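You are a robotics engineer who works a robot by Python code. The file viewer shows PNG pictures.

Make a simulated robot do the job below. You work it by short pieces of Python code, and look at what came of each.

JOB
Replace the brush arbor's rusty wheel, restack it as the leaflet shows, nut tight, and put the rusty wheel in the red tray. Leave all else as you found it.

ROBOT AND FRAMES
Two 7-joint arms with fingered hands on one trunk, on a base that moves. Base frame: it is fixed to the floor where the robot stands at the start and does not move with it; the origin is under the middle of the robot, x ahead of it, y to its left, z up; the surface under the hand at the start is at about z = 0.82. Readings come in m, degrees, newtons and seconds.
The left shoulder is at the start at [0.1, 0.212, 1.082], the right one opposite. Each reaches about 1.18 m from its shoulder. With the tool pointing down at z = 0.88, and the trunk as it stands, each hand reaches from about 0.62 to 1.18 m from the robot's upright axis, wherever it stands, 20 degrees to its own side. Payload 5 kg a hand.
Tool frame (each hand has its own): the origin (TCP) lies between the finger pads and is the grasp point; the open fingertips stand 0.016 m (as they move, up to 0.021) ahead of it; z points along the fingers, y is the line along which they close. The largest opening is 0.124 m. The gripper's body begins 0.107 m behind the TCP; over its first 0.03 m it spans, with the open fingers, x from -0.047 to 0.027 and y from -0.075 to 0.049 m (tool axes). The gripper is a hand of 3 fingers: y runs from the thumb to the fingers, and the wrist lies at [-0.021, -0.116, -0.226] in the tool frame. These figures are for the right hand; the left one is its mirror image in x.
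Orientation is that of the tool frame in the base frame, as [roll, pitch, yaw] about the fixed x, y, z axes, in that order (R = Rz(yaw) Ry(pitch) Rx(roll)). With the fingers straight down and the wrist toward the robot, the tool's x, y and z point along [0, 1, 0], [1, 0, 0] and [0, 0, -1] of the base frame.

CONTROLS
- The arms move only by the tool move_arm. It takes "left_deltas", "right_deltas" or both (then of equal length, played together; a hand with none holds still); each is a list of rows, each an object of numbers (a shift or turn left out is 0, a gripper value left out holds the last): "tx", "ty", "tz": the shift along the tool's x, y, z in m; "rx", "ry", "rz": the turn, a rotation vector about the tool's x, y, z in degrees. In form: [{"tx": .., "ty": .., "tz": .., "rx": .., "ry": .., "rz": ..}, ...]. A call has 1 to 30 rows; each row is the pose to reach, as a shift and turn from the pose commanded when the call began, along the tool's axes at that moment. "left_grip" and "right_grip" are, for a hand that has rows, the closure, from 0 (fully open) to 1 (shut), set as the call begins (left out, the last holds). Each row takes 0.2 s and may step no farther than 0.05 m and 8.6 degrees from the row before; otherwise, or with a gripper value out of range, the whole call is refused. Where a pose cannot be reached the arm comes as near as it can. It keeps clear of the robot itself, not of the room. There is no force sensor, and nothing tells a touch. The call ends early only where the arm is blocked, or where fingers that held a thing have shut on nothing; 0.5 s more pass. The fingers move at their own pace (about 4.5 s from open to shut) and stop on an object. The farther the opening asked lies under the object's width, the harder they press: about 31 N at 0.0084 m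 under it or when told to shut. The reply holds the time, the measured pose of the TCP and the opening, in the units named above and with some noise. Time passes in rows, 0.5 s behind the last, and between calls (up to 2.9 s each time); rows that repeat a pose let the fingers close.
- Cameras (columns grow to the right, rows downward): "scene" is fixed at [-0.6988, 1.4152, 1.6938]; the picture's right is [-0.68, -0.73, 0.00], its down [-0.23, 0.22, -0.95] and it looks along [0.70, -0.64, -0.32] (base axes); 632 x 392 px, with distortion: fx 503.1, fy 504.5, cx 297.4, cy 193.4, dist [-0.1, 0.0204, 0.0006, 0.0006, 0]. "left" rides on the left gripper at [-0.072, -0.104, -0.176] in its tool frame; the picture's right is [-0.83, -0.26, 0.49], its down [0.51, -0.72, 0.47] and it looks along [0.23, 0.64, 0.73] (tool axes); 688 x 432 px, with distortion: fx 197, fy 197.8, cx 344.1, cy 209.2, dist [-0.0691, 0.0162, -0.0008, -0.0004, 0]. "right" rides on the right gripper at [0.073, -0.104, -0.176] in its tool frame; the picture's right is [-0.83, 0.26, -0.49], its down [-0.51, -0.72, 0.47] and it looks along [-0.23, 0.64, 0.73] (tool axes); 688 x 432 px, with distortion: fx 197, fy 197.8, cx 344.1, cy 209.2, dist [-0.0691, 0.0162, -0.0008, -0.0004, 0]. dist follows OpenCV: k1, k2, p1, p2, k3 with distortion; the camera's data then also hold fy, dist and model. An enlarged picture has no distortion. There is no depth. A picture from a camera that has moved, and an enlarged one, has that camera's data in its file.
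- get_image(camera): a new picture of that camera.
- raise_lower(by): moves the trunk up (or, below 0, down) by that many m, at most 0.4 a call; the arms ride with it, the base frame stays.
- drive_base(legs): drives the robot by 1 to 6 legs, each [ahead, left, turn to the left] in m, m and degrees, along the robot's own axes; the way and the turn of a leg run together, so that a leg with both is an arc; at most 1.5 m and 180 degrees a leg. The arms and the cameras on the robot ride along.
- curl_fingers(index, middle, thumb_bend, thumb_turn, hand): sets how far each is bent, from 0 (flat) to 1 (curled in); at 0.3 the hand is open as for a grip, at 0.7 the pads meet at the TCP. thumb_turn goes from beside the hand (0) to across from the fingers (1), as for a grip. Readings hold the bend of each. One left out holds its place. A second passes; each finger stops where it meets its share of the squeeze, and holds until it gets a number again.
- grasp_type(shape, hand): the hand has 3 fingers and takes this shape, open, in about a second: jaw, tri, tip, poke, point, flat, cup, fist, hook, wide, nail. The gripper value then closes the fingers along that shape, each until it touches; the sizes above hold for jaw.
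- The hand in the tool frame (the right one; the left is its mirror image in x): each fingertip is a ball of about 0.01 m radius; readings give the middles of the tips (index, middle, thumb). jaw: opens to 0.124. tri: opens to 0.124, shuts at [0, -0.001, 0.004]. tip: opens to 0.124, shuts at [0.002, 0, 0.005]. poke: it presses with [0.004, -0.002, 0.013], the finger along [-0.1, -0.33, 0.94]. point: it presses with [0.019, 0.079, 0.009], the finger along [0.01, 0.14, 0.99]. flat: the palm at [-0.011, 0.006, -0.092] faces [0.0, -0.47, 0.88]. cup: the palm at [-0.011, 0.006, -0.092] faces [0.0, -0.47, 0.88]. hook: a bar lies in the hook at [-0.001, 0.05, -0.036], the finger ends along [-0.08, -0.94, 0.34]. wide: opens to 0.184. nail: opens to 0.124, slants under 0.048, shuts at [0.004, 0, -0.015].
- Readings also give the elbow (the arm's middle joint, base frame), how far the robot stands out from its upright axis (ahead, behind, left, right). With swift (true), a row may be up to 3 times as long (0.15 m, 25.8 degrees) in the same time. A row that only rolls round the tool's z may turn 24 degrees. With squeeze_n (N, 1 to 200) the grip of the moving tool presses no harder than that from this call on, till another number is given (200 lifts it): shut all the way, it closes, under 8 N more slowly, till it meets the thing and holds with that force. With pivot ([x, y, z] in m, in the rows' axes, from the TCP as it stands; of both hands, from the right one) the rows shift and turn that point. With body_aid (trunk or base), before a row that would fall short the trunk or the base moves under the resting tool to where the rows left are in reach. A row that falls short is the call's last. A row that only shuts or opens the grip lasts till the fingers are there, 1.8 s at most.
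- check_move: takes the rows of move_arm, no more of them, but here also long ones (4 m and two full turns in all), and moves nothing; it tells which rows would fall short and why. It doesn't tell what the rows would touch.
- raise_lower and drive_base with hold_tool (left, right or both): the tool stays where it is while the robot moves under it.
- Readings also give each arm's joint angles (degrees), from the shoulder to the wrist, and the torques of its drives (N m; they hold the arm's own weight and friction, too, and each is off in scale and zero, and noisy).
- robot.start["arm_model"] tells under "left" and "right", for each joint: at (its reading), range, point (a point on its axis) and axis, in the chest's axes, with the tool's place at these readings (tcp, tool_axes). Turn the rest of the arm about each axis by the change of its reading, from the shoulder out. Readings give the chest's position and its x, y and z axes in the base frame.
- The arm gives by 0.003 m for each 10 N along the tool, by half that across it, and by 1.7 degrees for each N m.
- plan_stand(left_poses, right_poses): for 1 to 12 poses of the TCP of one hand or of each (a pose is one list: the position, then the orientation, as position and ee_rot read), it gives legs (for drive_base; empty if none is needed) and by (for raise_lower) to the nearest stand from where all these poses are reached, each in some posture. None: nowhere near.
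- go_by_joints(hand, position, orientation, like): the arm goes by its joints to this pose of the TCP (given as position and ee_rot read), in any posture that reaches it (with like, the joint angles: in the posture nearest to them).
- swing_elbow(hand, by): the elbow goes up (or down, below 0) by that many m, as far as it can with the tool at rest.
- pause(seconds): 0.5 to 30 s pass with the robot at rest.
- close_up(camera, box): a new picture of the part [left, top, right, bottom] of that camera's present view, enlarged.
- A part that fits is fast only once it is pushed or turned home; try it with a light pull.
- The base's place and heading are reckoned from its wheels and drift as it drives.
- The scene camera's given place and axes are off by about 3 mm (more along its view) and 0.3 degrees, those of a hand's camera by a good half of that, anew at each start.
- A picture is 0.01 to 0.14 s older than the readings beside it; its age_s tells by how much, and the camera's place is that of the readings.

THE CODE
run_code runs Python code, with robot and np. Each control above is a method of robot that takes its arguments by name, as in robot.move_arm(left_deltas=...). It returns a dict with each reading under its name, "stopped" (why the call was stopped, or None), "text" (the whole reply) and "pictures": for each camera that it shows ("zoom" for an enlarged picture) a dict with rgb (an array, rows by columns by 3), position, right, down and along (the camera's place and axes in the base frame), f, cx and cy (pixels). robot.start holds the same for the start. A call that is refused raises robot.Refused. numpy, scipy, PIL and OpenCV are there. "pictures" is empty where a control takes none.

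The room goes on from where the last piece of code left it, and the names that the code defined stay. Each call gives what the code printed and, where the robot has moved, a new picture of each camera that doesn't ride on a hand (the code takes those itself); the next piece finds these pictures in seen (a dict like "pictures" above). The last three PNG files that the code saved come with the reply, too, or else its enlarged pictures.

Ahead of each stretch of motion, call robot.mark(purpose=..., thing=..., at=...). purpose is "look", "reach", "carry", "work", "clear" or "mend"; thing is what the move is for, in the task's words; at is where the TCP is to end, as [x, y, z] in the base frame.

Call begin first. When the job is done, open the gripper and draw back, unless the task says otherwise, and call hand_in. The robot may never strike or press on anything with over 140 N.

Request:
begin()

```text
The code runs in /workdir/runs/start0.
t: 0.0
left_position: [0.7086, 0.1794, 1.0623]
left_ee_rot: [-180.0, 0.0, 89.9]
left_width: 0.1234
left_shape: jaw
left_bend: [0.3, 0.3, 0.3, 0.97]
left_fingertips: [[-0.0084, 0.0708, 0.0039], [0.0153, 0.0714, 0.0051], [0.0003, -0.0721, 0.002]]
left_joint angles: [107.4, 39.4, -36.4, 118.2, 56.5, -115.2, 51.0]
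left_joint torques: [36.83, 5.94, 12.31, -1.19, -1.06, 0.98, 0.0]
left_elbow: [0.4711, 0.5001, 0.984]
right_position: [0.5993, -0.35, 1.0355]
right_ee_rot: [179.9, 0.1, 90.1]
right_width: 0.1239
right_shape: jaw
right_bend: [0.3, 0.3, 0.3, 0.97]
right_fingertips: [[0.0088, 0.0706, 0.0042], [-0.016, 0.0722, 0.0049], [0.0, -0.0722, 0.0019]]
right_joint angles: [89.6, 69.7, -19.3, 130.4, -106.3, 100.9, -134.9]
right_joint torques: [23.6, 12.91, 17.4, -1.62, -0.31, -1.25, 0.17]
right_elbow: [0.264, -0.6565, 1.0055]
trunk travel left (down, up): [-0.271, 0.293]
robot x, y, heading: [0.0025, -0.0007, 0.1]
stands out: [0.805, 0.298, 0.592, 0.751]
chest position: [0.0838, -0.001, 1.0932]
chest axes: [[0.8051, 0.0, -0.5931], [0.0, 1.0, 0.0], [0.5931, 0.0, 0.8051]]
at 0 s; pictures: scene
```

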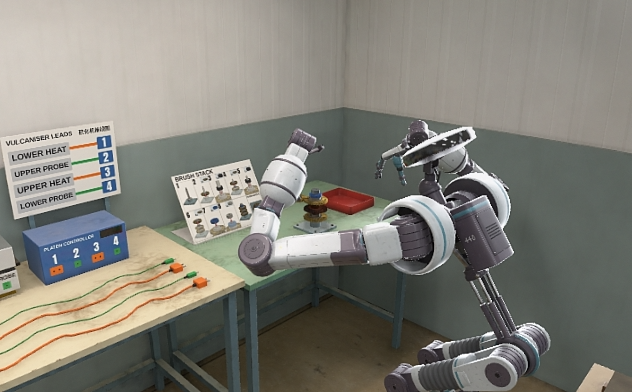

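```python
from PIL import Image
import numpy as np, json
def save(p,name): Image.fromarray(p['rgb']).save(name)
r=robot.close_up(camera='scene',box=[165,150,275,250]); save(r['pictures']['zoom'],'a.png')
print(r['pictures']['zoom']['rgb'].shape)
r=robot.get_image(camera='left'); save(r['pictures']['left'],'b.png'); L0=r['pictures']['left']
r=robot.get_image(camera='right'); save(r['pictures']['right'],'c.png'); R0=r['pictures']['right']
print({k:v for k,v in R0.items() if k!='rgb'})
print(robot.start.keys()); print(robot.start['arm_model'])
```

```text
(389, 632, 3)
{'position': array([ 0.4947, -0.2791,  1.2135]), 'right': array([ 0.2619, -0.8297,  0.493 ]), 'down': array([-0.7212, -0.5077, -0.4711]), 'along': array([ 0.6413, -0.2322, -0.7314]), 'f': 197.0, 'cx': 344.1, 'cy': 209.2, 'fy': 197.8, 'dist': array([-0.0691,  0.0162, -0.0008, -0.0004,  0.    ]), 'model': 'radial', 'age_s': 0.04}
dict_keys(['stopped', 'text', 't', 'left_position', 'left_ee_rot', 'left_width', 'left_shape', 'left_bend', 'left_fingertips', 'left_joint angles', 'left_joint torques', 'left_elbow', 'right_position', 'right_ee_rot', 'right_width', 'right_shape', 'right_bend', 'right_fingertips', 'right_joint angles', 'right_joint torques', 'right_elbow', 'trunk travel left (down, up)', 'robot x, y, heading', 'stands out', 'chest position', 'chest axes', 'pictures', 'arm_model'])
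{'left': {'at': [107.39, 39.37, -36.36, 118.2, 56.54, -115.17, 51.03], 'range': [[-66.0, 170.0], [-23.0, 147.0], [-147.0, 147.0], [2.0, 144.0], [-164.0, 164.0], [-115.0, 115.0], [-172.0, 172.0]], 'point': [[0.02, 0.1279, 0.0], [0.02, 0.2117, 0.0], [0.1259, 0.3028, 0.0332], [0.3772, 0.4987, 0.1422], [0.368, 0.4116, 0.2587], [0.2945, 0.2003, 0.4591], [0.3472, 0.2003, 0.4433]], 'axis': [[0.0, -1.0, 0.0], [-0.299, 0.0, 0.9543], [-0.7377, -0.6343, -0.2311], [0.6647, -0.6226, -0.413], [0.2446, 0.7036, -0.6672], [-0.2225, -0.629, -0.7449], [-0.9582, 0.0, 0.2862]], 'slides': [False, False, False, False, False, False, False], 'tcp': [0.5215, 0.1789, 0.3462], 'tool_axes': [[0.0, 1.0, -0.0001], [0.8052, 0.0001, 0.593], [0.593, 0.0, -0.8052]]}, 'right': {'at': [89.58, 69.74, -19.29, 130.44, -106.33, 100.93, -134.92], 'range': [[-66.0, 170.0], [-23.0, 147.0], [-147.0, 147.0], [2.0, 144.0], [-164.0, 164.0], [-115.0, 115.0], [-172.0, 172.0]], 'point': [[0.02, -0.128, 0.0], [0.02, -0.2117, 0.0], [0.0697, -0.3464, -0.0004], [0.197, -0.6564, 0.0326], [0.2162, -0.5811, 0.1559], [0.2212, -0.3722, 0.3716], [0.2739, -0.3723, 0.3559]], 'axis': [[0.0, -1.0, 0.0], [-0.0074, 0.0, -1.0], [0.3462, -0.9382, -0.0026], [-0.883, -0.3268, 0.3369], [0.0166, 0.6956, 0.7182], [-0.2019, 0.7059, -0.679], [0.9584, -0.0006, -0.2856]], 'slides': [False, False, False, False, False, False, False], 'tcp': [0.4482, -0.3511, 0.2588], 'tool_axes': [[0.0005, 1.0, -0.0005], [0.8048, -0.0001, 0.5935], [0.5935, -0.0007, -0.8048]]}}
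at 0 s; pictures: a.png, b.png, c.png
```

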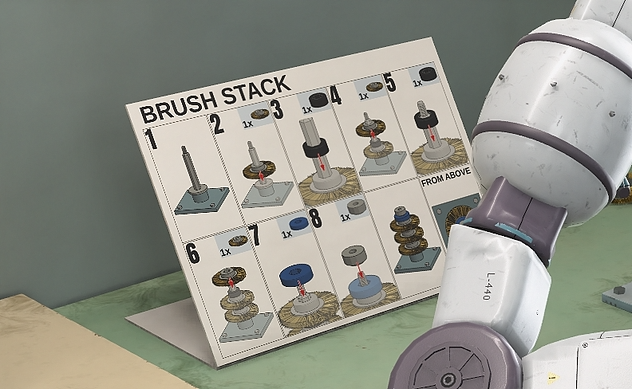

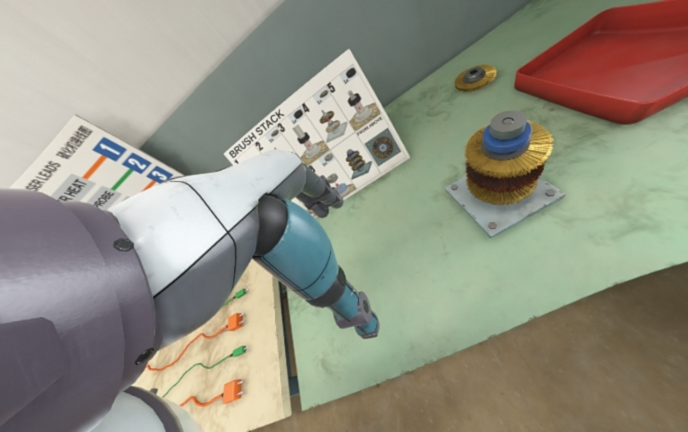

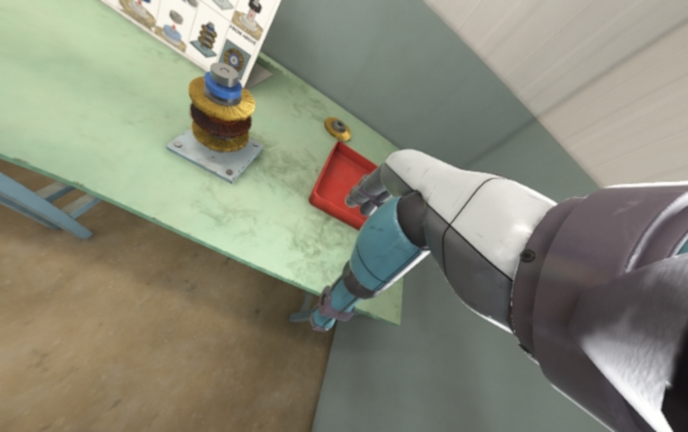

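```python
def zoom(cam,box,name=None):
    r=robot.close_up(camera=cam,box=box); p=r['pictures']['zoom']
    if name: save(p,name)
    return p
z1=zoom('scene',[170,160,220,200],'a.png')
z2=zoom('scene',[210,158,262,200],'b.png')
z3=zoom('scene',[182,195,256,245],'c.png')
print({k:v for k,v in z1.items() if k!='rgb'})
```

```text
{'position': array([-0.6988,  1.4152,  1.6938]), 'right': array([-0.6796, -0.7336,  0.    ]), 'down': array([-0.2342,  0.217 , -0.9477]), 'along': array([ 0.6952, -0.644 , -0.3192]), 'f': 4877.7, 'cx': 1314.3, 'cy': 325.6, 'age_s': 0.036}
at 0 s; pictures: a.png, b.png, c.png
```

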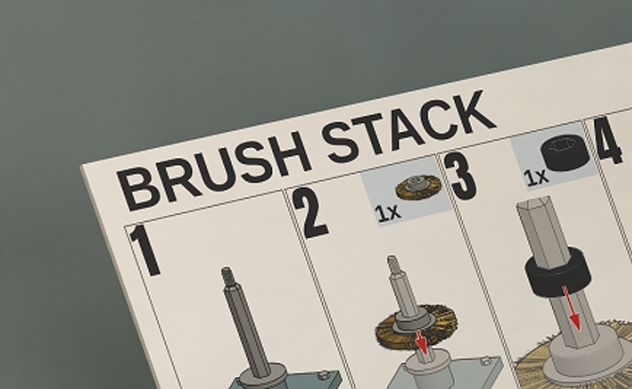

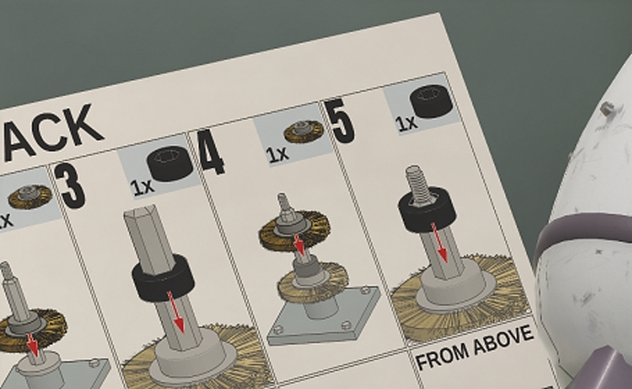

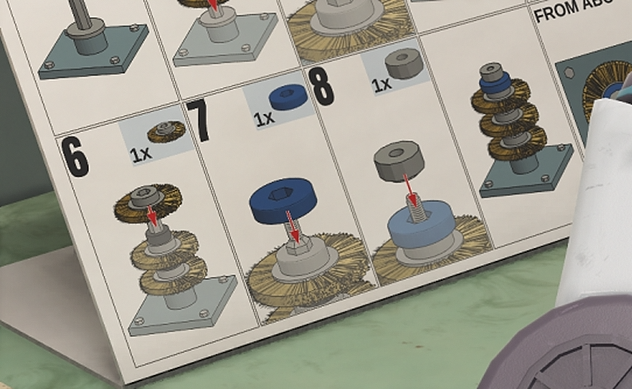

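```python
zs=zoom('scene',[285,180,345,240],'a.png')
zl=zoom('left',[440,100,580,240],'b.png')
zr=zoom('right',[160,55,280,185],'c.png')
```

```text
at 0 s; pictures: a.png, b.png, c.png
```

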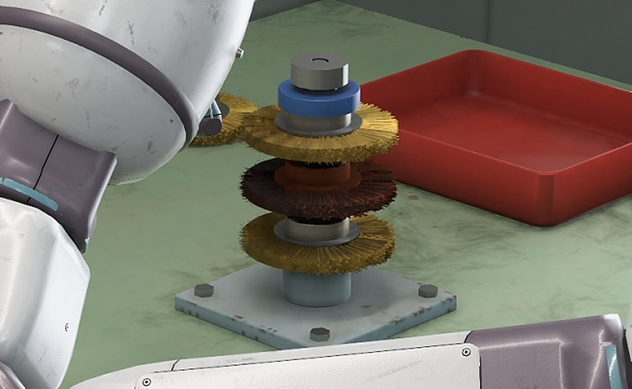

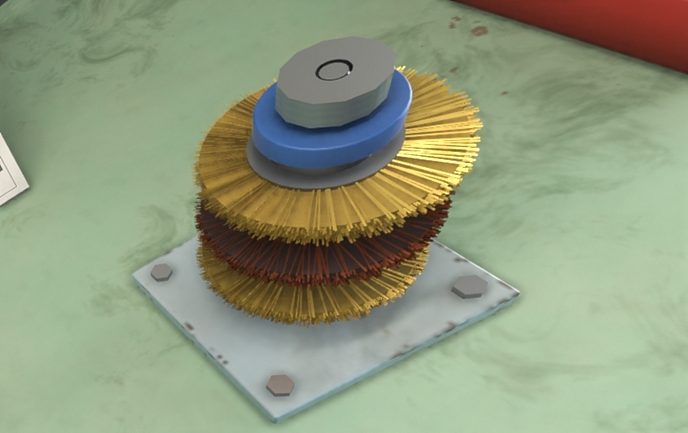

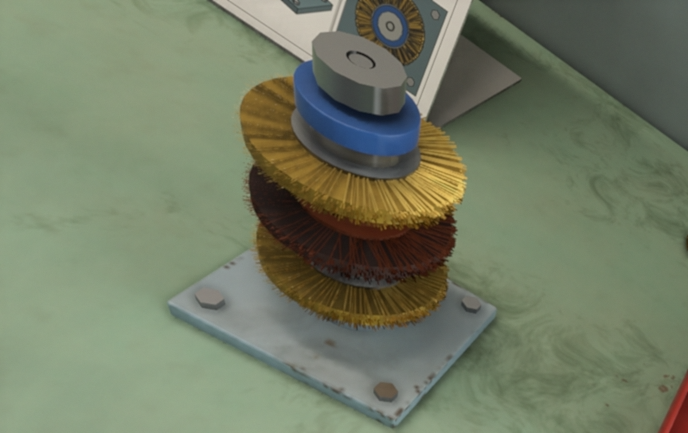

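```python
zs2=zoom('scene',[298,185,332,215],'a.png')
zlw=zoom('left',[445,55,505,100],'b.png')
zrw=zoom('right',[310,108,366,150],'c.png')
for z in (zs,zl,zr,zs2,zlw,zrw): print({k:v for k,v in z.items() if k!='rgb'}, z['rgb'].shape)
```

```text
{'position': array([-0.6988,  1.4152,  1.6938]), 'right': array([-0.6796, -0.7336,  0.    ]), 'down': array([-0.2342,  0.217 , -0.9477]), 'along': array([ 0.6952, -0.644 , -0.3192]), 'f': 3266.5, 'cx': 201.6, 'cy': 87.0, 'age_s': 0.036} (389, 632, 3)
{'position': array([0.6063, 0.1078, 1.2385]), 'right': array([-0.26  , -0.8308, -0.4923]), 'down': array([-0.7228,  0.5054, -0.4712]), 'along': array([ 0.6402,  0.2333, -0.7319]), 'f': 567.3, 'cx': -163.6, 'cy': 337.0, 'age_s': 0.035} (433, 688, 3)
{'position': array([ 0.4947, -0.2791,  1.2135]), 'right': array([ 0.2619, -0.8297,  0.493 ]), 'down': array([-0.7212, -0.5077, -0.4711]), 'along': array([ 0.6413, -0.2322, -0.7314]), 'f': 608.3, 'cx': 748.5, 'cy': 508.1, 'age_s': 0.04} (433, 688, 3)
{'position': array([-0.6988,  1.4152,  1.6938]), 'right': array([-0.6796, -0.7336,  0.    ]), 'down': array([-0.2342,  0.217 , -0.9477]), 'along': array([ 0.6952, -0.644 , -0.3192]), 'f': 6552.6, 'cx': 86.6, 'cy': 109.0, 'age_s': 0.036} (389, 632, 3)
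{'position': array([0.6063, 0.1078, 1.2385]), 'right': array([-0.26  , -0.8308, -0.4923]), 'down': array([-0.7228,  0.5054, -0.4712]), 'along': array([ 0.6402,  0.2333, -0.7319]), 'f': 1656.7, 'cx': -820.6, 'cy': 1380.3, 'age_s': 0.035} (433, 688, 3)
{'position': array([ 0.4947, -0.2791,  1.2135]), 'right': array([ 0.2619, -0.8297,  0.493 ]), 'down': array([-0.7212, -0.5077, -0.4711]), 'along': array([ 0.6413, -0.2322, -0.7314]), 'f': 1969.6, 'cx': 405.7, 'cy': 1025.5, 'age_s': 0.04} (433, 688, 3)
at 0 s; pictures: a.png, b.png, c.png
```

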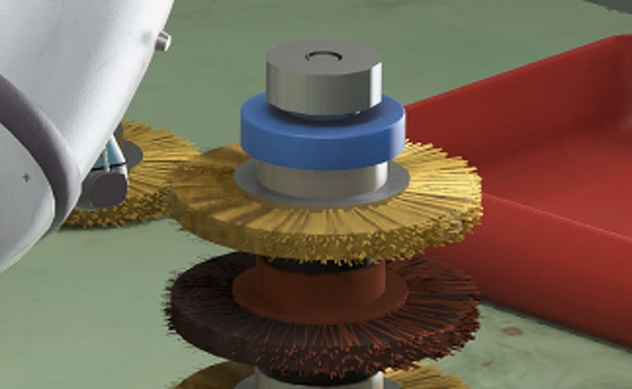

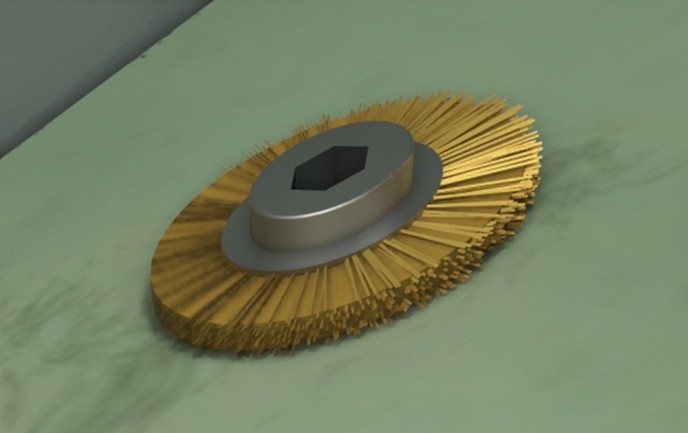

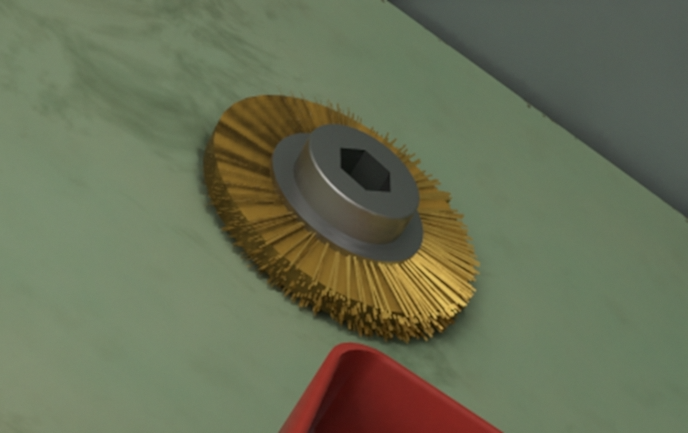

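```python
import cv2
from scipy.spatial.transform import Rotation as Rot
from scipy.optimize import least_squares
np.set_printoptions(precision=4,suppress=True,linewidth=150)
def ray(p,u,v):
    fy=p.get('fy',p['f'])
    if p.get('dist') is not None:
        K=np.array([[p['f'],0,p['cx']],[0,fy,p['cy']],[0,0,1.]])
        x,y=cv2.undistortPoints(np.array([[[u,v]]],float),K,np.array(p['dist'],float))[0,0]
    else: x=(u-p['cx'])/p['f']; y=(v-p['cy'])/fy
    d=x*np.array(p['right'])+y*np.array(p['down'])+np.array(p['along'])
    return np.array(p['position'],float),d/np.linalg.norm(d)
def proj(p,P):
    P=np.atleast_2d(np.array(P,float))-np.array(p['position'])
    c=np.stack([P@np.array(p['right']),P@np.array(p['down']),P@np.array(p['along'])],1)
    fy=p.get('fy',p['f'])
    K=np.array([[p['f'],0,p['cx']],[0,fy,p['cy']],[0,0,1.]])
    d=np.array(p['dist'],float) if p.get('dist') is not None else np.zeros(5)
    return cv2.projectPoints(c,np.zeros(3),np.zeros(3),K,d)[0][:,0]
def tri(*obs):
    A=np.zeros((3,3));b=np.zeros(3);rs=[]
    for p,u,v in obs:
        o,d=ray(p,u,v);M=np.eye(3)-np.outer(d,d);A+=M;b+=M@o;rs.append((o,M))
    X=np.linalg.solve(A,b)
    return X,np.array([np.linalg.norm(M@(X-o)) for o,M in rs])
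def onz(p,u,v,z):
    o,d=ray(p,u,v); return o+d*(z-o[2])/d[2]
print('nut top',tri((zs2,323.5,56),(zl,334.5,69.5),(zr,360.5,58.5)), tri((zl,334.5,69.5),(zr,360.5,58.5)))
print('wheel top',tri((zlw,329,167),(zrw,365,169)))
print('plate corners')
print(tri((zl,275,417),(zr,168,303),(zs,313,349)))
print(tri((zl,519,292),(zr,396,418),(zs,456,296)))
print(tri((zl,133,274),(zs,175,295)))
print('bolts',tri((zl,280,383),(zr,209,296),(zs,320,331)), tri((zl,469,285),(zr,386,390),(zs,428,288)))
```

```text
nut top (array([ 0.7956, -0.0773,  1.0027]), array([0.0013, 0.0011, 0.0019])) (array([ 0.7962, -0.0769,  1.003 ]), array([0.0014, 0.0014]))
wheel top (array([ 1.1373, -0.275 ,  0.8489]), array([0.0012, 0.0012]))
plate corners
(array([ 0.7265, -0.0094,  0.8298]), array([0.0032, 0.0018, 0.0021]))
(array([ 0.7308, -0.149 ,  0.8304]), array([0.0025, 0.0043, 0.002 ]))
(array([ 0.8606, -0.0041,  0.8308]), array([0., 0.]))
bolts (array([ 0.7395, -0.0241,  0.8362]), array([0.0017, 0.0028, 0.0015])) (array([ 0.7435, -0.1339,  0.8361]), array([0.0019, 0.0032, 0.0016]))
at 0 s; pictures: none, as the robot has not moved
```

```python
AX=np.array([0.7956,-0.0773])
def axis_z(p,u,v,ax,r=0):
    # height at which the ray passes distance (to axis) - r
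    o,d=ray(p,u,v); h=np.linalg.norm(d[:2]); D=np.linalg.norm(ax-o[:2])-r
    return o[2]+d[2]/h*D
dist=(np.array([*AX,0.98])-zs2['position'])@zs2['along']; s=dist/zs2['f']; print('m/px',s)
for n,w in dict(nut=382-266,blue=406-240,hub=388-257,flange=410-235,wheel=483-165).items(): print(n,w*s)
print('nut top',axis_z(zs2,323.5,56,AX), axis_z(zs2,323.5,74,AX,0.0198))
print('nut bot',axis_z(zs2,323.5,115,AX,0.0198))
print('blue top',axis_z(zs2,323.5,139,AX,0.028),'bot',axis_z(zs2,323.5,171,AX,0.028))
print('hub bot',axis_z(zs2,323.5,199,AX,0.0222),'flange',axis_z(zs2,323.5,208,AX,0.0297))
print('wheel top',axis_z(zs2,323.5,234,AX,0.053),'bot',axis_z(zs2,323.5,262,AX,0.053))
print('rusty hub top',axis_z(zs2,323.5,277,AX,0.0222),'bot',axis_z(zs2,323.5,312,AX,0.0222),'flange',axis_z(zs2,323.5,323,AX,0.0297))
zs3=zoom('scene',[302,198,330,222],'a.png')
def up(p,name,k=2):
    Image.fromarray(cv2.resize(p['rgb'],None,fx=k,fy=k,interpolation=cv2.INTER_CUBIC)).save(name)
im=zs3['rgb'].astype(float); im=(255*(im/255)**0.55).astype(np.uint8)
Image.fromarray(cv2.resize(im,None,fx=2,fy=2,interpolation=cv2.INTER_CUBIC)).save('a.png')
z=zoom('left',[300,55,415,185],'b.png'); up(z,'b.png')
z=zoom('right',[185,0,275,80],'c.png'); up(z,'c.png')
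```

```text
m/px 0.00034000577480694684
nut 0.03944066987760583
blue 0.056440958617953174
hub 0.04454075649971004
flange 0.059501010591215694
wheel 0.1081218363886091
nut top 1.0018593907279956 1.0019805504611865
nut bot 0.9874371813837903
blue top 0.9816973988167682 bot 0.9703204567355314
hub bot 0.958293568755834 flange 0.9577199538588689
wheel top 0.9567608989597992 bot 0.9468306723726639
rusty hub top 0.9302459201418685 bot 0.9175866570151084 flange 0.916398488125729
at 0 s; pictures: a.png, b.png, c.png
```

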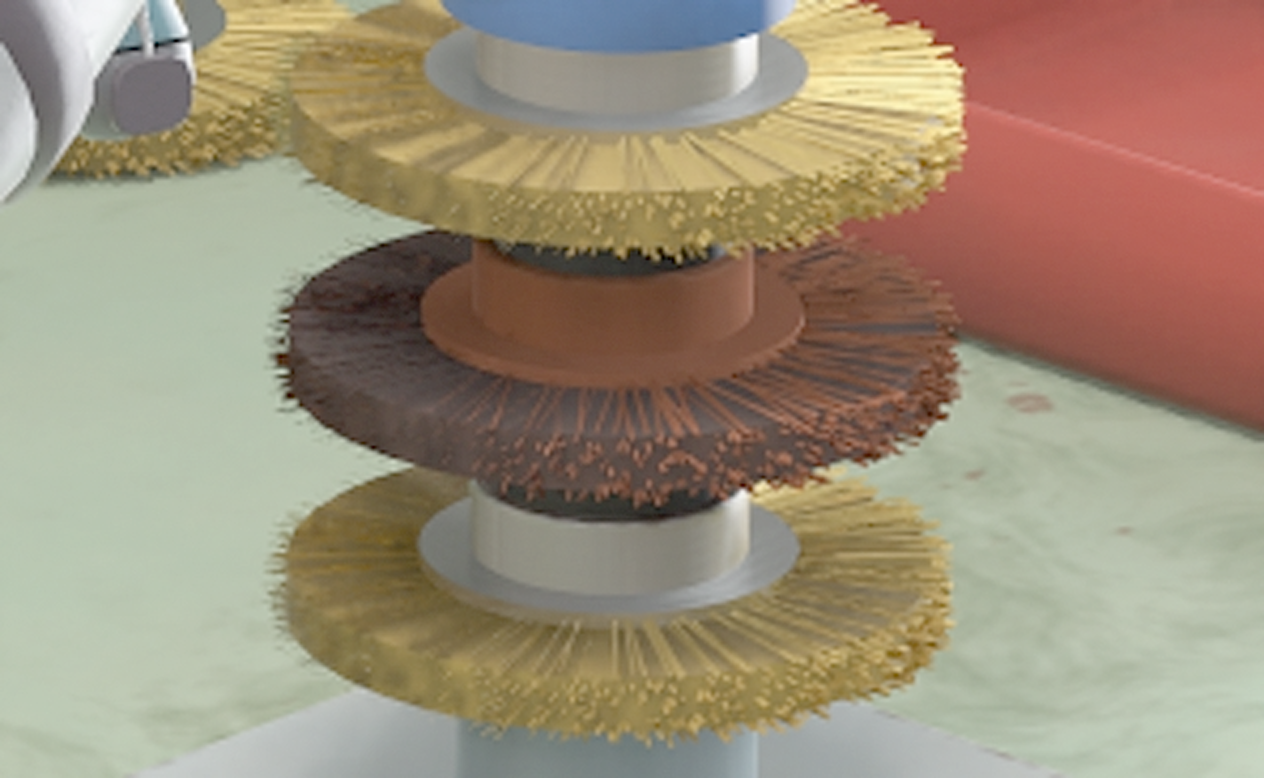

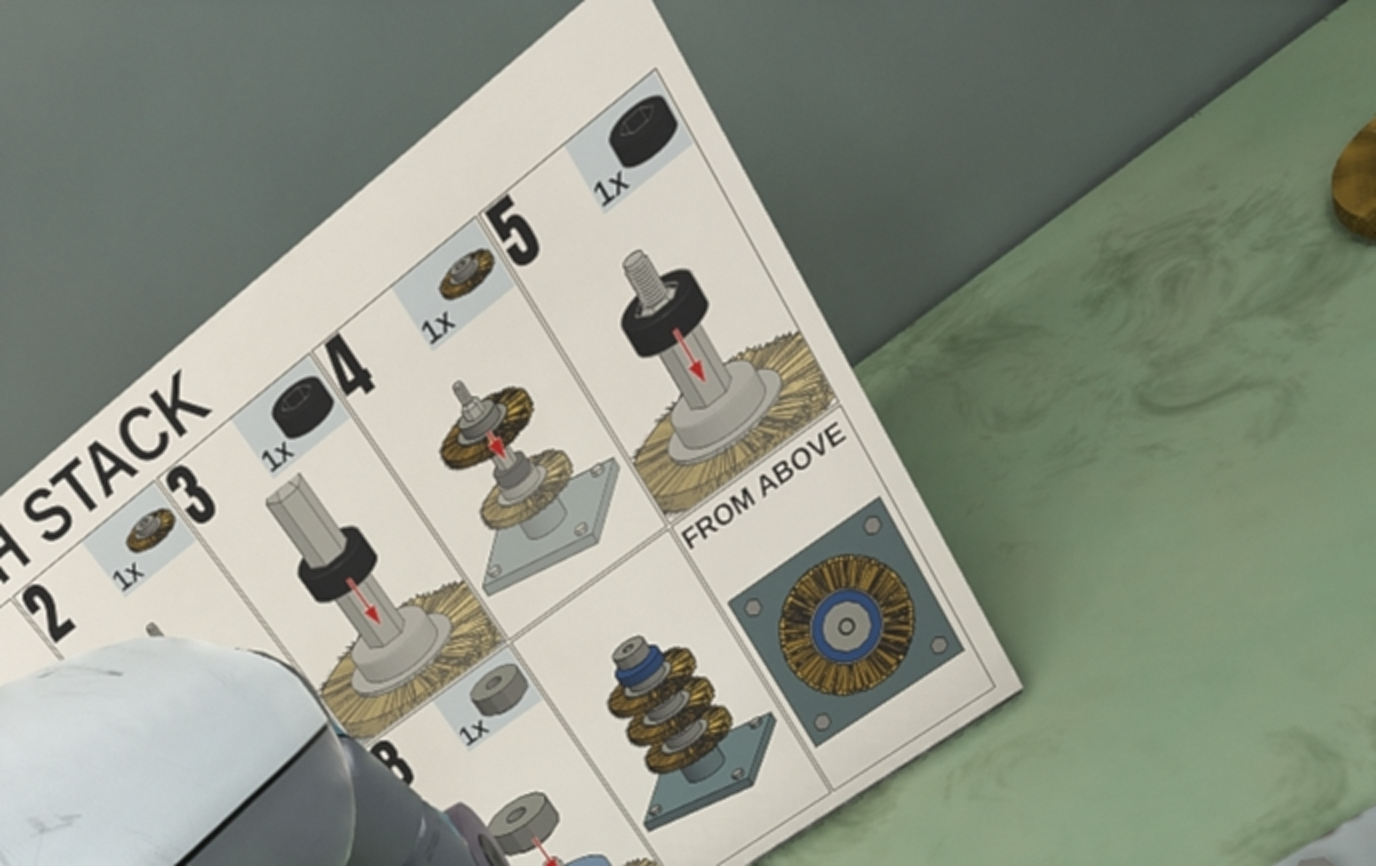

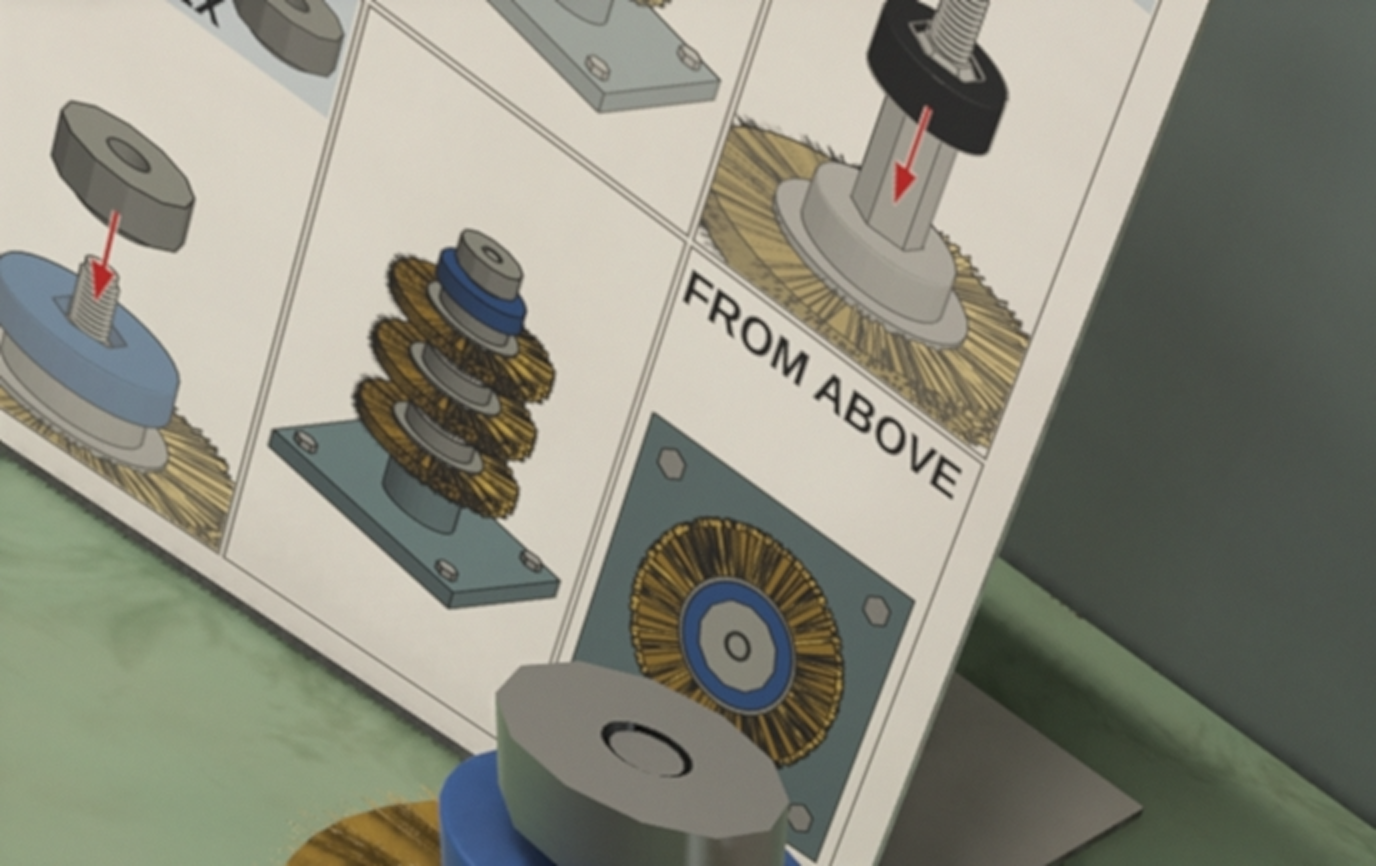

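```python
def ortho(p,z,xr,yr,res):
    xs=np.arange(xr[1],xr[0],-res); ys=np.arange(yr[1],yr[0],-res)
    X,Y=np.meshgrid(xs,ys,indexing='ij')
    P=np.stack([X.ravel(),Y.ravel(),np.full(X.size,z)],1)-np.array(p['position'])
    c=np.stack([P@np.array(p['right']),P@np.array(p['down']),P@np.array(p['along'])],1)
    x=c[:,0]/c[:,2];y=c[:,1]/c[:,2]
    if p.get('dist') is not None:
        k1,k2,p1,p2,k3=p['dist'];r2=x*x+y*y;g=1+k1*r2+k2*r2*r2
        x,y=x*g+2*p1*x*y+p2*(r2+2*x*x),y*g+p1*(r2+2*y*y)+2*p2*x*y
    u=(x*p['f']+p['cx']).reshape(X.shape).astype(np.float32);v=(y*p.get('fy',p['f'])+p['cy']).reshape(X.shape).astype(np.float32)
    u[c[:,2].reshape(X.shape)<0.01]=-1
    return cv2.remap(p['rgb'],u,v,cv2.INTER_CUBIC)
def grid(im,xr,yr,res,step):
    im=im.copy()
    for x in np.arange(np.ceil(xr[0]/step)*step,xr[1],step):
        i=int(round((xr[1]-x)/res)); cv2.line(im,(0,i),(im.shape[1],i),(255,255,255),1); cv2.putText(im,'%.3f'%x,(2,i-2),0,0.4,(255,255,0),1)
    for y in np.arange(np.ceil(yr[0]/step)*step,yr[1],step):
        j=int(round((yr[1]-y)/res)); cv2.line(im,(j,0),(j,im.shape[0]),(255,255,255),1); cv2.putText(im,'%.3f'%y,(j+2,12),0,0.4,(255,255,0),1)
    return im
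xr=(0.5,1.35);yr=(-0.75,0.5)
S0=robot.start['pictures']['scene']
for p,n in ((L0,'a'),(R0,'b'),(S0,'c')):
    Image.fromarray(grid(ortho(p,0.82,xr,yr,0.00125),xr,yr,0.00125,0.1)).save(n+'.png')
```

```text
at 0 s; pictures: a.png, b.png, c.png
```

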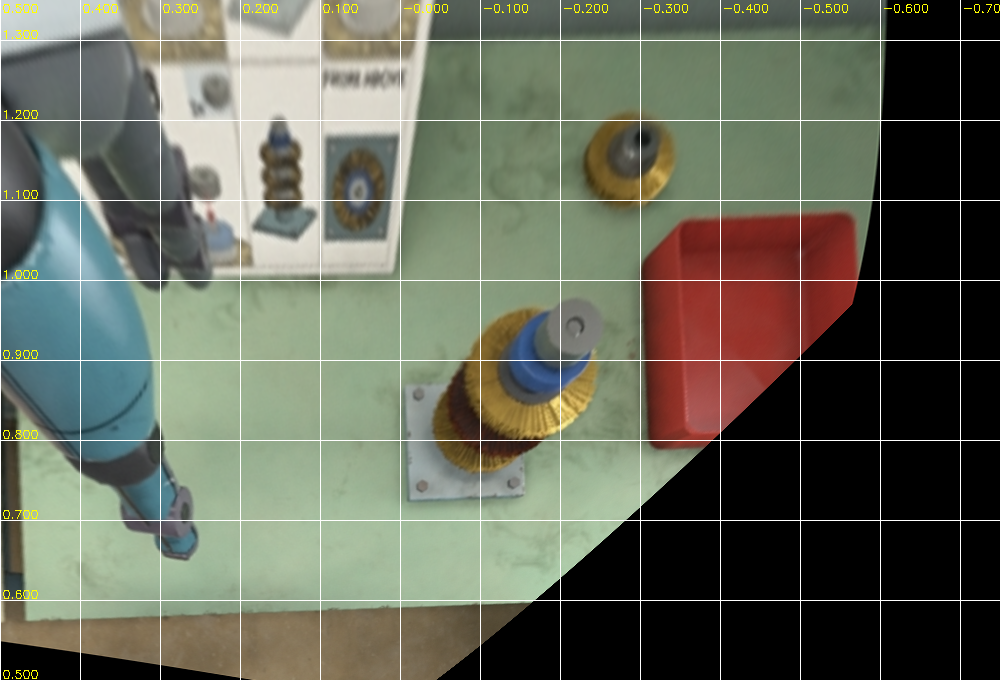

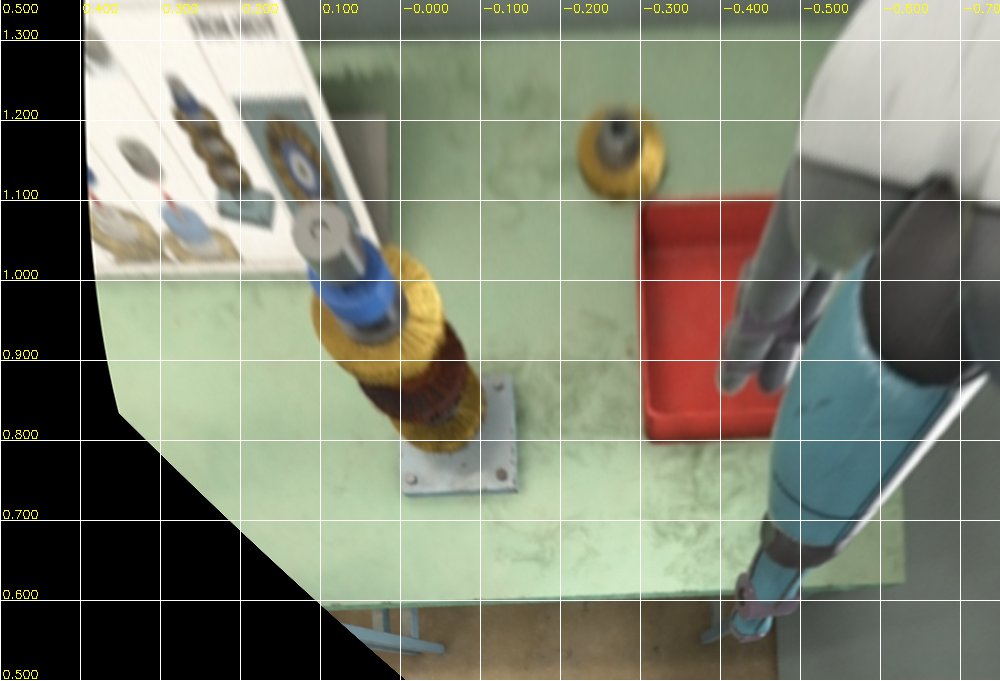

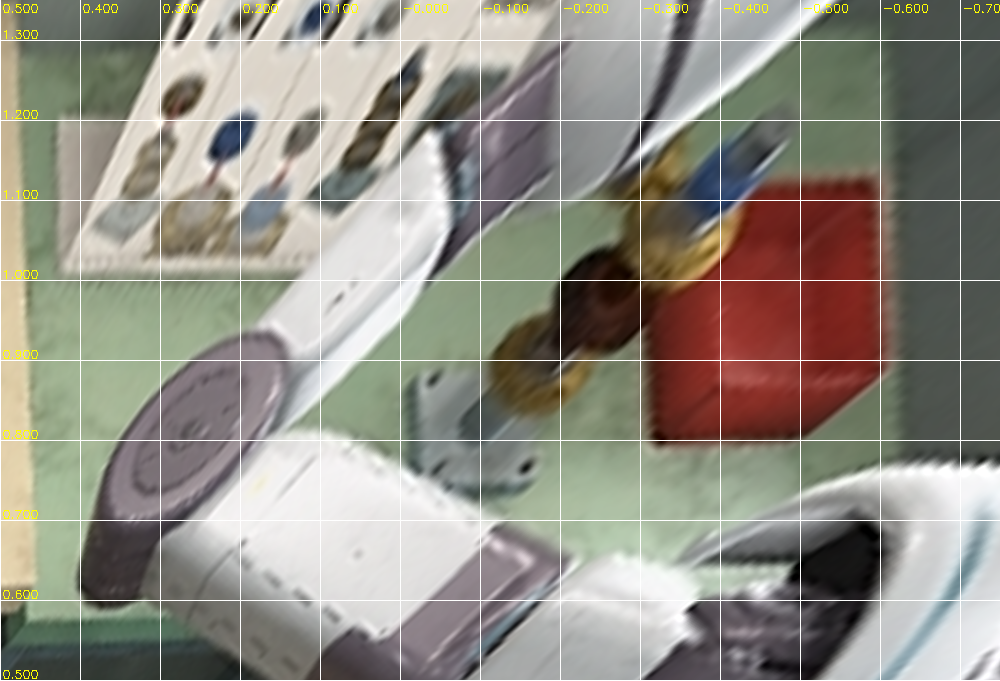

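```python
print('wall',onz(R0,312,430,0),onz(R0,334,338,0))
AM=robot.start['arm_model']
ST={k:v for k,v in robot.start.items() if k not in('pictures','arm_model')}
def Rof(e): return Rot.from_euler('xyz',e,degrees=True).as_matrix()
def Rdown(yaw): return Rof([180,0,yaw])
def fk(hand,q,st=None,full=False):
    st=st or ST; m=AM[hand]; R=np.eye(3); t=np.zeros(3); pts=[]
    for i in range(7):
        a=np.array(m['axis'][i]);a=a/np.linalg.norm(a);p=np.array(m['point'][i])
        pts.append(R@p+t)
        Ri=Rot.from_rotvec(a*np.radians(q[i]-m['at'][i])).as_matrix()
        t=R@(p-Ri@p)+t; R=R@Ri
    C=np.array(st['chest axes']).T; c=np.array(st['chest position'])
    P=C@(R@np.array(m['tcp'])+t)+c; O=C@R@np.array(m['tool_axes']).T
    if full: return P,O,[C@x+c for x in pts]
    return P,O
print(fk('right',ST['right_joint angles'],full=True))
def ik(hand,P,O,q0,w=0.0005):
    lo,hi=np.array(AM[hand]['range']).T
    def f(q):
        p,o=fk(hand,q)
        return np.r_[(p-P)*10,Rot.from_matrix(o@O.T).as_rotvec()*2,(q-q0)*w*0.1]
    s=least_squares(f,np.clip(q0,lo+1.1,hi-1.1),bounds=(lo+1,hi-1))
    return s.x,np.linalg.norm(s.fun[:6])
for hand in ('right','left'):
    q=np.array(ST[hand+'_joint angles'],float); P0=np.array(ST[hand+'_position']); P1=np.array([*AX,1.0])
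    for s in np.linspace(0,1,8): q,e=ik(hand,P0+(P1-P0)*s,Rdown(90),q)
    qc=q.copy()
    for sg in (1,-1):
        q=qc.copy()
        for d in range(0,181,15):
            q,e=ik(hand,P1,Rdown(90+sg*d),q); print(hand,90+sg*d,q.round(0),round(e,3),fk(hand,q,full=True)[2][3])
            if e>0.05: break
```

```text
wall [ 0.2582 -0.8906  0.    ] [ 0.657  -0.8774  0.    ]
(array([ 0.5984, -0.3518,  1.0358]), array([[-0.0002,  0.9999,  0.0005],
       [ 1.    ,  0.0002,  0.0008],
       [ 0.0008,  0.0005, -0.9999]]), [array([ 0.0999, -0.129 ,  1.0813]), array([ 0.0999, -0.2127,  1.0813]), array([ 0.1398, -0.3474,  1.0515]), array([ 0.262 , -0.6573,  1.0025]), array([ 0.3506, -0.582 ,  1.0904]), array([ 0.4826, -0.3733,  1.2612]), array([ 0.5157, -0.3733,  1.2173])])
right 90 [ 109.   29.  -48.  107. -133.  107. -128.] 0.0 [ 0.5168 -0.4238  0.9726]
right 105 [ 107.   31.  -46.  106. -127.  100. -141.] 0.0 [ 0.5076 -0.438   0.9666]
right 120 [ 106.   32.  -43.  104. -119.   94. -156.] 0.0 [ 0.5021 -0.4449  0.9612]
right 135 [ 107.   33.  -44.  100. -109.   90. -171.] 0.0 [ 0.4993 -0.454   0.97  ]
right 150 [ 134.   44.  -83.  102.  -90.   64. -171.] 0.377 [ 0.4642 -0.5201  1.1351]
right 90 [ 109.   29.  -48.  107. -133.  107. -128.] 0.0 [ 0.5168 -0.4238  0.9726]
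right 75 [ 111.   28.  -52.  106. -137.  114. -114.] 0.0 [ 0.5272 -0.4096  0.9874]
right 60 [ 123.   30.  -68.  103. -128.  114.  -92.] 0.0 [ 0.5308 -0.4233  1.0706]
right 45 [ 134.   29.  -82.  100. -117.  114.  -74.] 0.0 [ 0.5314 -0.4127  1.1445]
right 30 [ 142.   26.  -94.   95. -106.  114.  -58.] 0.0 [ 0.5301 -0.3876  1.2017]
right 15 [ 148.   22. -103.   90.  -95.  114.  -45.] 0.0 [ 0.5281 -0.3569  1.2427]
right 0 [ 152.   18. -110.   84.  -84.  114.  -33.] 0.0 [ 0.526  -0.3257  1.2705]
right -15 [ 154.   14. -116.   78.  -73.  114.  -22.] 0.0 [ 0.5244 -0.297   1.2883]
right -30 [ 156.   11. -122.   72.  -61.  114.  -12.] 0.0 [ 0.5235 -0.2729  1.2983]
right -45 [ 156.    9. -127.   66.  -50.  114.   -2.] 0.0 [ 0.5239 -0.2558  1.3016]
right -60 [ 156.    8. -130.   62.  -41.  114.    9.] 0.0 [ 0.5263 -0.2505  1.2978]
right -75 [ 155.    9. -131.   59.  -33.  113.   21.] 0.0 [ 0.5291 -0.257   1.2909]
right -90 [ 155.   10. -132.   58.  -26.  110.   34.] 0.0 [ 0.5287 -0.2702  1.2885]
left 90 [ 113.   14.  -55.   99.   42. -109.   60.] 0.0 [0.5623 0.3008 0.9905]
left 105 [ 117.   14.  -61.   97.   43. -114.   76.] 0.0 [0.5692 0.2934 1.0256]
left 120 [ 128.   14.  -75.   93.   54. -114.   96.] 0.0 [0.5716 0.2946 1.1058]
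left 135 [ 137.   12.  -86.   88.   66. -114.  113.] 0.0 [0.5669 0.2753 1.1704]
left 150 [ 143.    8.  -95.   82.   78. -114.  127.] 0.0 [0.5585 0.2459 1.2178]
left 165 [ 148.    4. -103.   76.   90. -114.  139.] 0.0 [0.5488 0.2128 1.2506]
left 180 [ 151.    0. -111.   69.  103. -114.  149.] 0.0 [0.539  0.1793 1.2721]
left 195 [ 154.   -4. -119.   62.  116. -114.  158.] 0.0 [0.5296 0.1471 1.2851]
left 210 [ 156.   -8. -128.   55.  130. -114.  166.] 0.0 [0.5209 0.117  1.2915]
left 225 [ 159.  -14. -146.   49.  152. -112.  171.] 0.0 [0.5033 0.0736 1.3019]
left 240 [ 157.  -13. -146.   46.  157. -114.  171.] 0.437 [0.5137 0.0864 1.2899]
left 90 [ 113.   14.  -55.   99.   42. -109.   60.] 0.0 [0.5623 0.3008 0.9905]
left 75 [ 112.   17.  -53.   99.   47. -101.   47.] 0.0 [0.5567 0.32   0.9835]
left 60 [111.  18. -51.  98.  54. -95.  32.] 0.0 [0.5522 0.3321 0.977 ]
left 45 [110.  18. -48.  95.  62. -91.  17.] 0.0 [0.5499 0.3359 0.9718]
left 30 [109.  18. -46.  91.  70. -90.   1.] 0.0 [0.5506 0.3311 0.9694]
left 15 [110.  16. -45.  86.  78. -92. -16.] 0.0 [0.5541 0.3186 0.9709]
left 0 [110.  14. -44.  80.  85. -96. -31.] 0.0 [0.5596 0.3001 0.9773]
left -15 [ 112.   11.  -44.   73.   90. -102.  -46.] 0.0 [0.5659 0.2773 0.9887]
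left -30 [ 114.    8.  -44.   66.   94. -108.  -60.] 0.0 [0.5717 0.2516 1.0045]
left -45 [ 118.    6.  -49.   59.  100. -114.  -74.] 0.0 [0.5767 0.2327 1.0324]
left -60 [ 126.    6.  -67.   53.  115. -114.  -91.] 0.0 [0.579  0.2307 1.0959]
left -75 [ 137.    4.  -91.   47.  132. -114. -112.] 0.0 [0.5719 0.2086 1.1675]
left -90 [ 147.   -3. -120.   44.  151. -114. -136.] 0.0 [0.551  0.1586 1.2362]
at 0 s; pictures: none, as the robot has not moved
```

```python
SIZE={'scene':(632,392),'left':(688,432),'right':(688,432)}
def pic(cam): return robot.get_image(camera=cam)['pictures'][cam]
def zat(cam,P,h,name=None,base=None):
    b=base or pic(cam); P=np.array(P,float)
    pts=proj(b,[P+h*np.array(d) for d in ([1,0,0],[-1,0,0],[0,1,0],[0,-1,0],[.7,.7,0],[-.7,.7,0],[.7,-.7,0],[-.7,-.7,0],[0,0,.7],[0,0,-.7])])
    W,H=SIZE[cam]; lo=np.clip(pts.min(0),0,[W-9,H-9]);hi=np.clip(pts.max(0),lo+8,[W,H])
    return zoom(cam,[int(lo[0]),int(lo[1]),int(np.ceil(hi[0])),int(np.ceil(hi[1]))],name)
def top(p,P,h,n=500,step=0.01,gamma=1):
    xr=(P[0]-h,P[0]+h);yr=(P[1]-h,P[1]+h);res=2*h/n
    im=ortho(p,P[2],xr,yr,res)[:n,:n]
    im=(255*(im/255.)**gamma).astype(np.uint8).copy()
    c=n//2
    cv2.line(im,(c-12,c),(c+12,c),(255,0,0),1);cv2.line(im,(c,c-12),(c,c+12),(255,0,0),1)
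    return im
def sv(ims,name): Image.fromarray(np.hstack(ims)).save(name)
NUT=np.array([*AX,1.002])
V0={c:zat(c,NUT,0.035) for c in SIZE}
B0={c:zat(c,[*AX,0.835],0.105) for c in SIZE}
sv([top(V0[c],NUT,0.03) for c in ('left','right','scene')],'a.png')
sv([top(B0[c],[*AX,0.835],0.08,640) for c in ('left','right')],'b.png')
NW=np.array([1.1373,-0.275,0.8489])
sv([top(z,NW,0.03) for z in (zlw,zrw)],'c.png')
print(robot.plan_stand(left_poses=[[*AX,1.0,180,0,-45],[*AX,1.0,180,0,105]],right_poses=[[1.14,-0.275,0.845,180,0,90],[1.14,-0.275,0.845,180,0,75],[*AX,1.05,180,0,90],[*AX,0.93,180,0,90]]))
```

```text
{'stopped': None, 'text': 'legs: [[0.225, 0.0, 0.0]]\nby: 0.0', 'legs': [[0.225, 0.0, 0.0]], 'by': 0.0, 'pictures': {}}
at 0 s; pictures: scene, a.png, b.png, c.png
```

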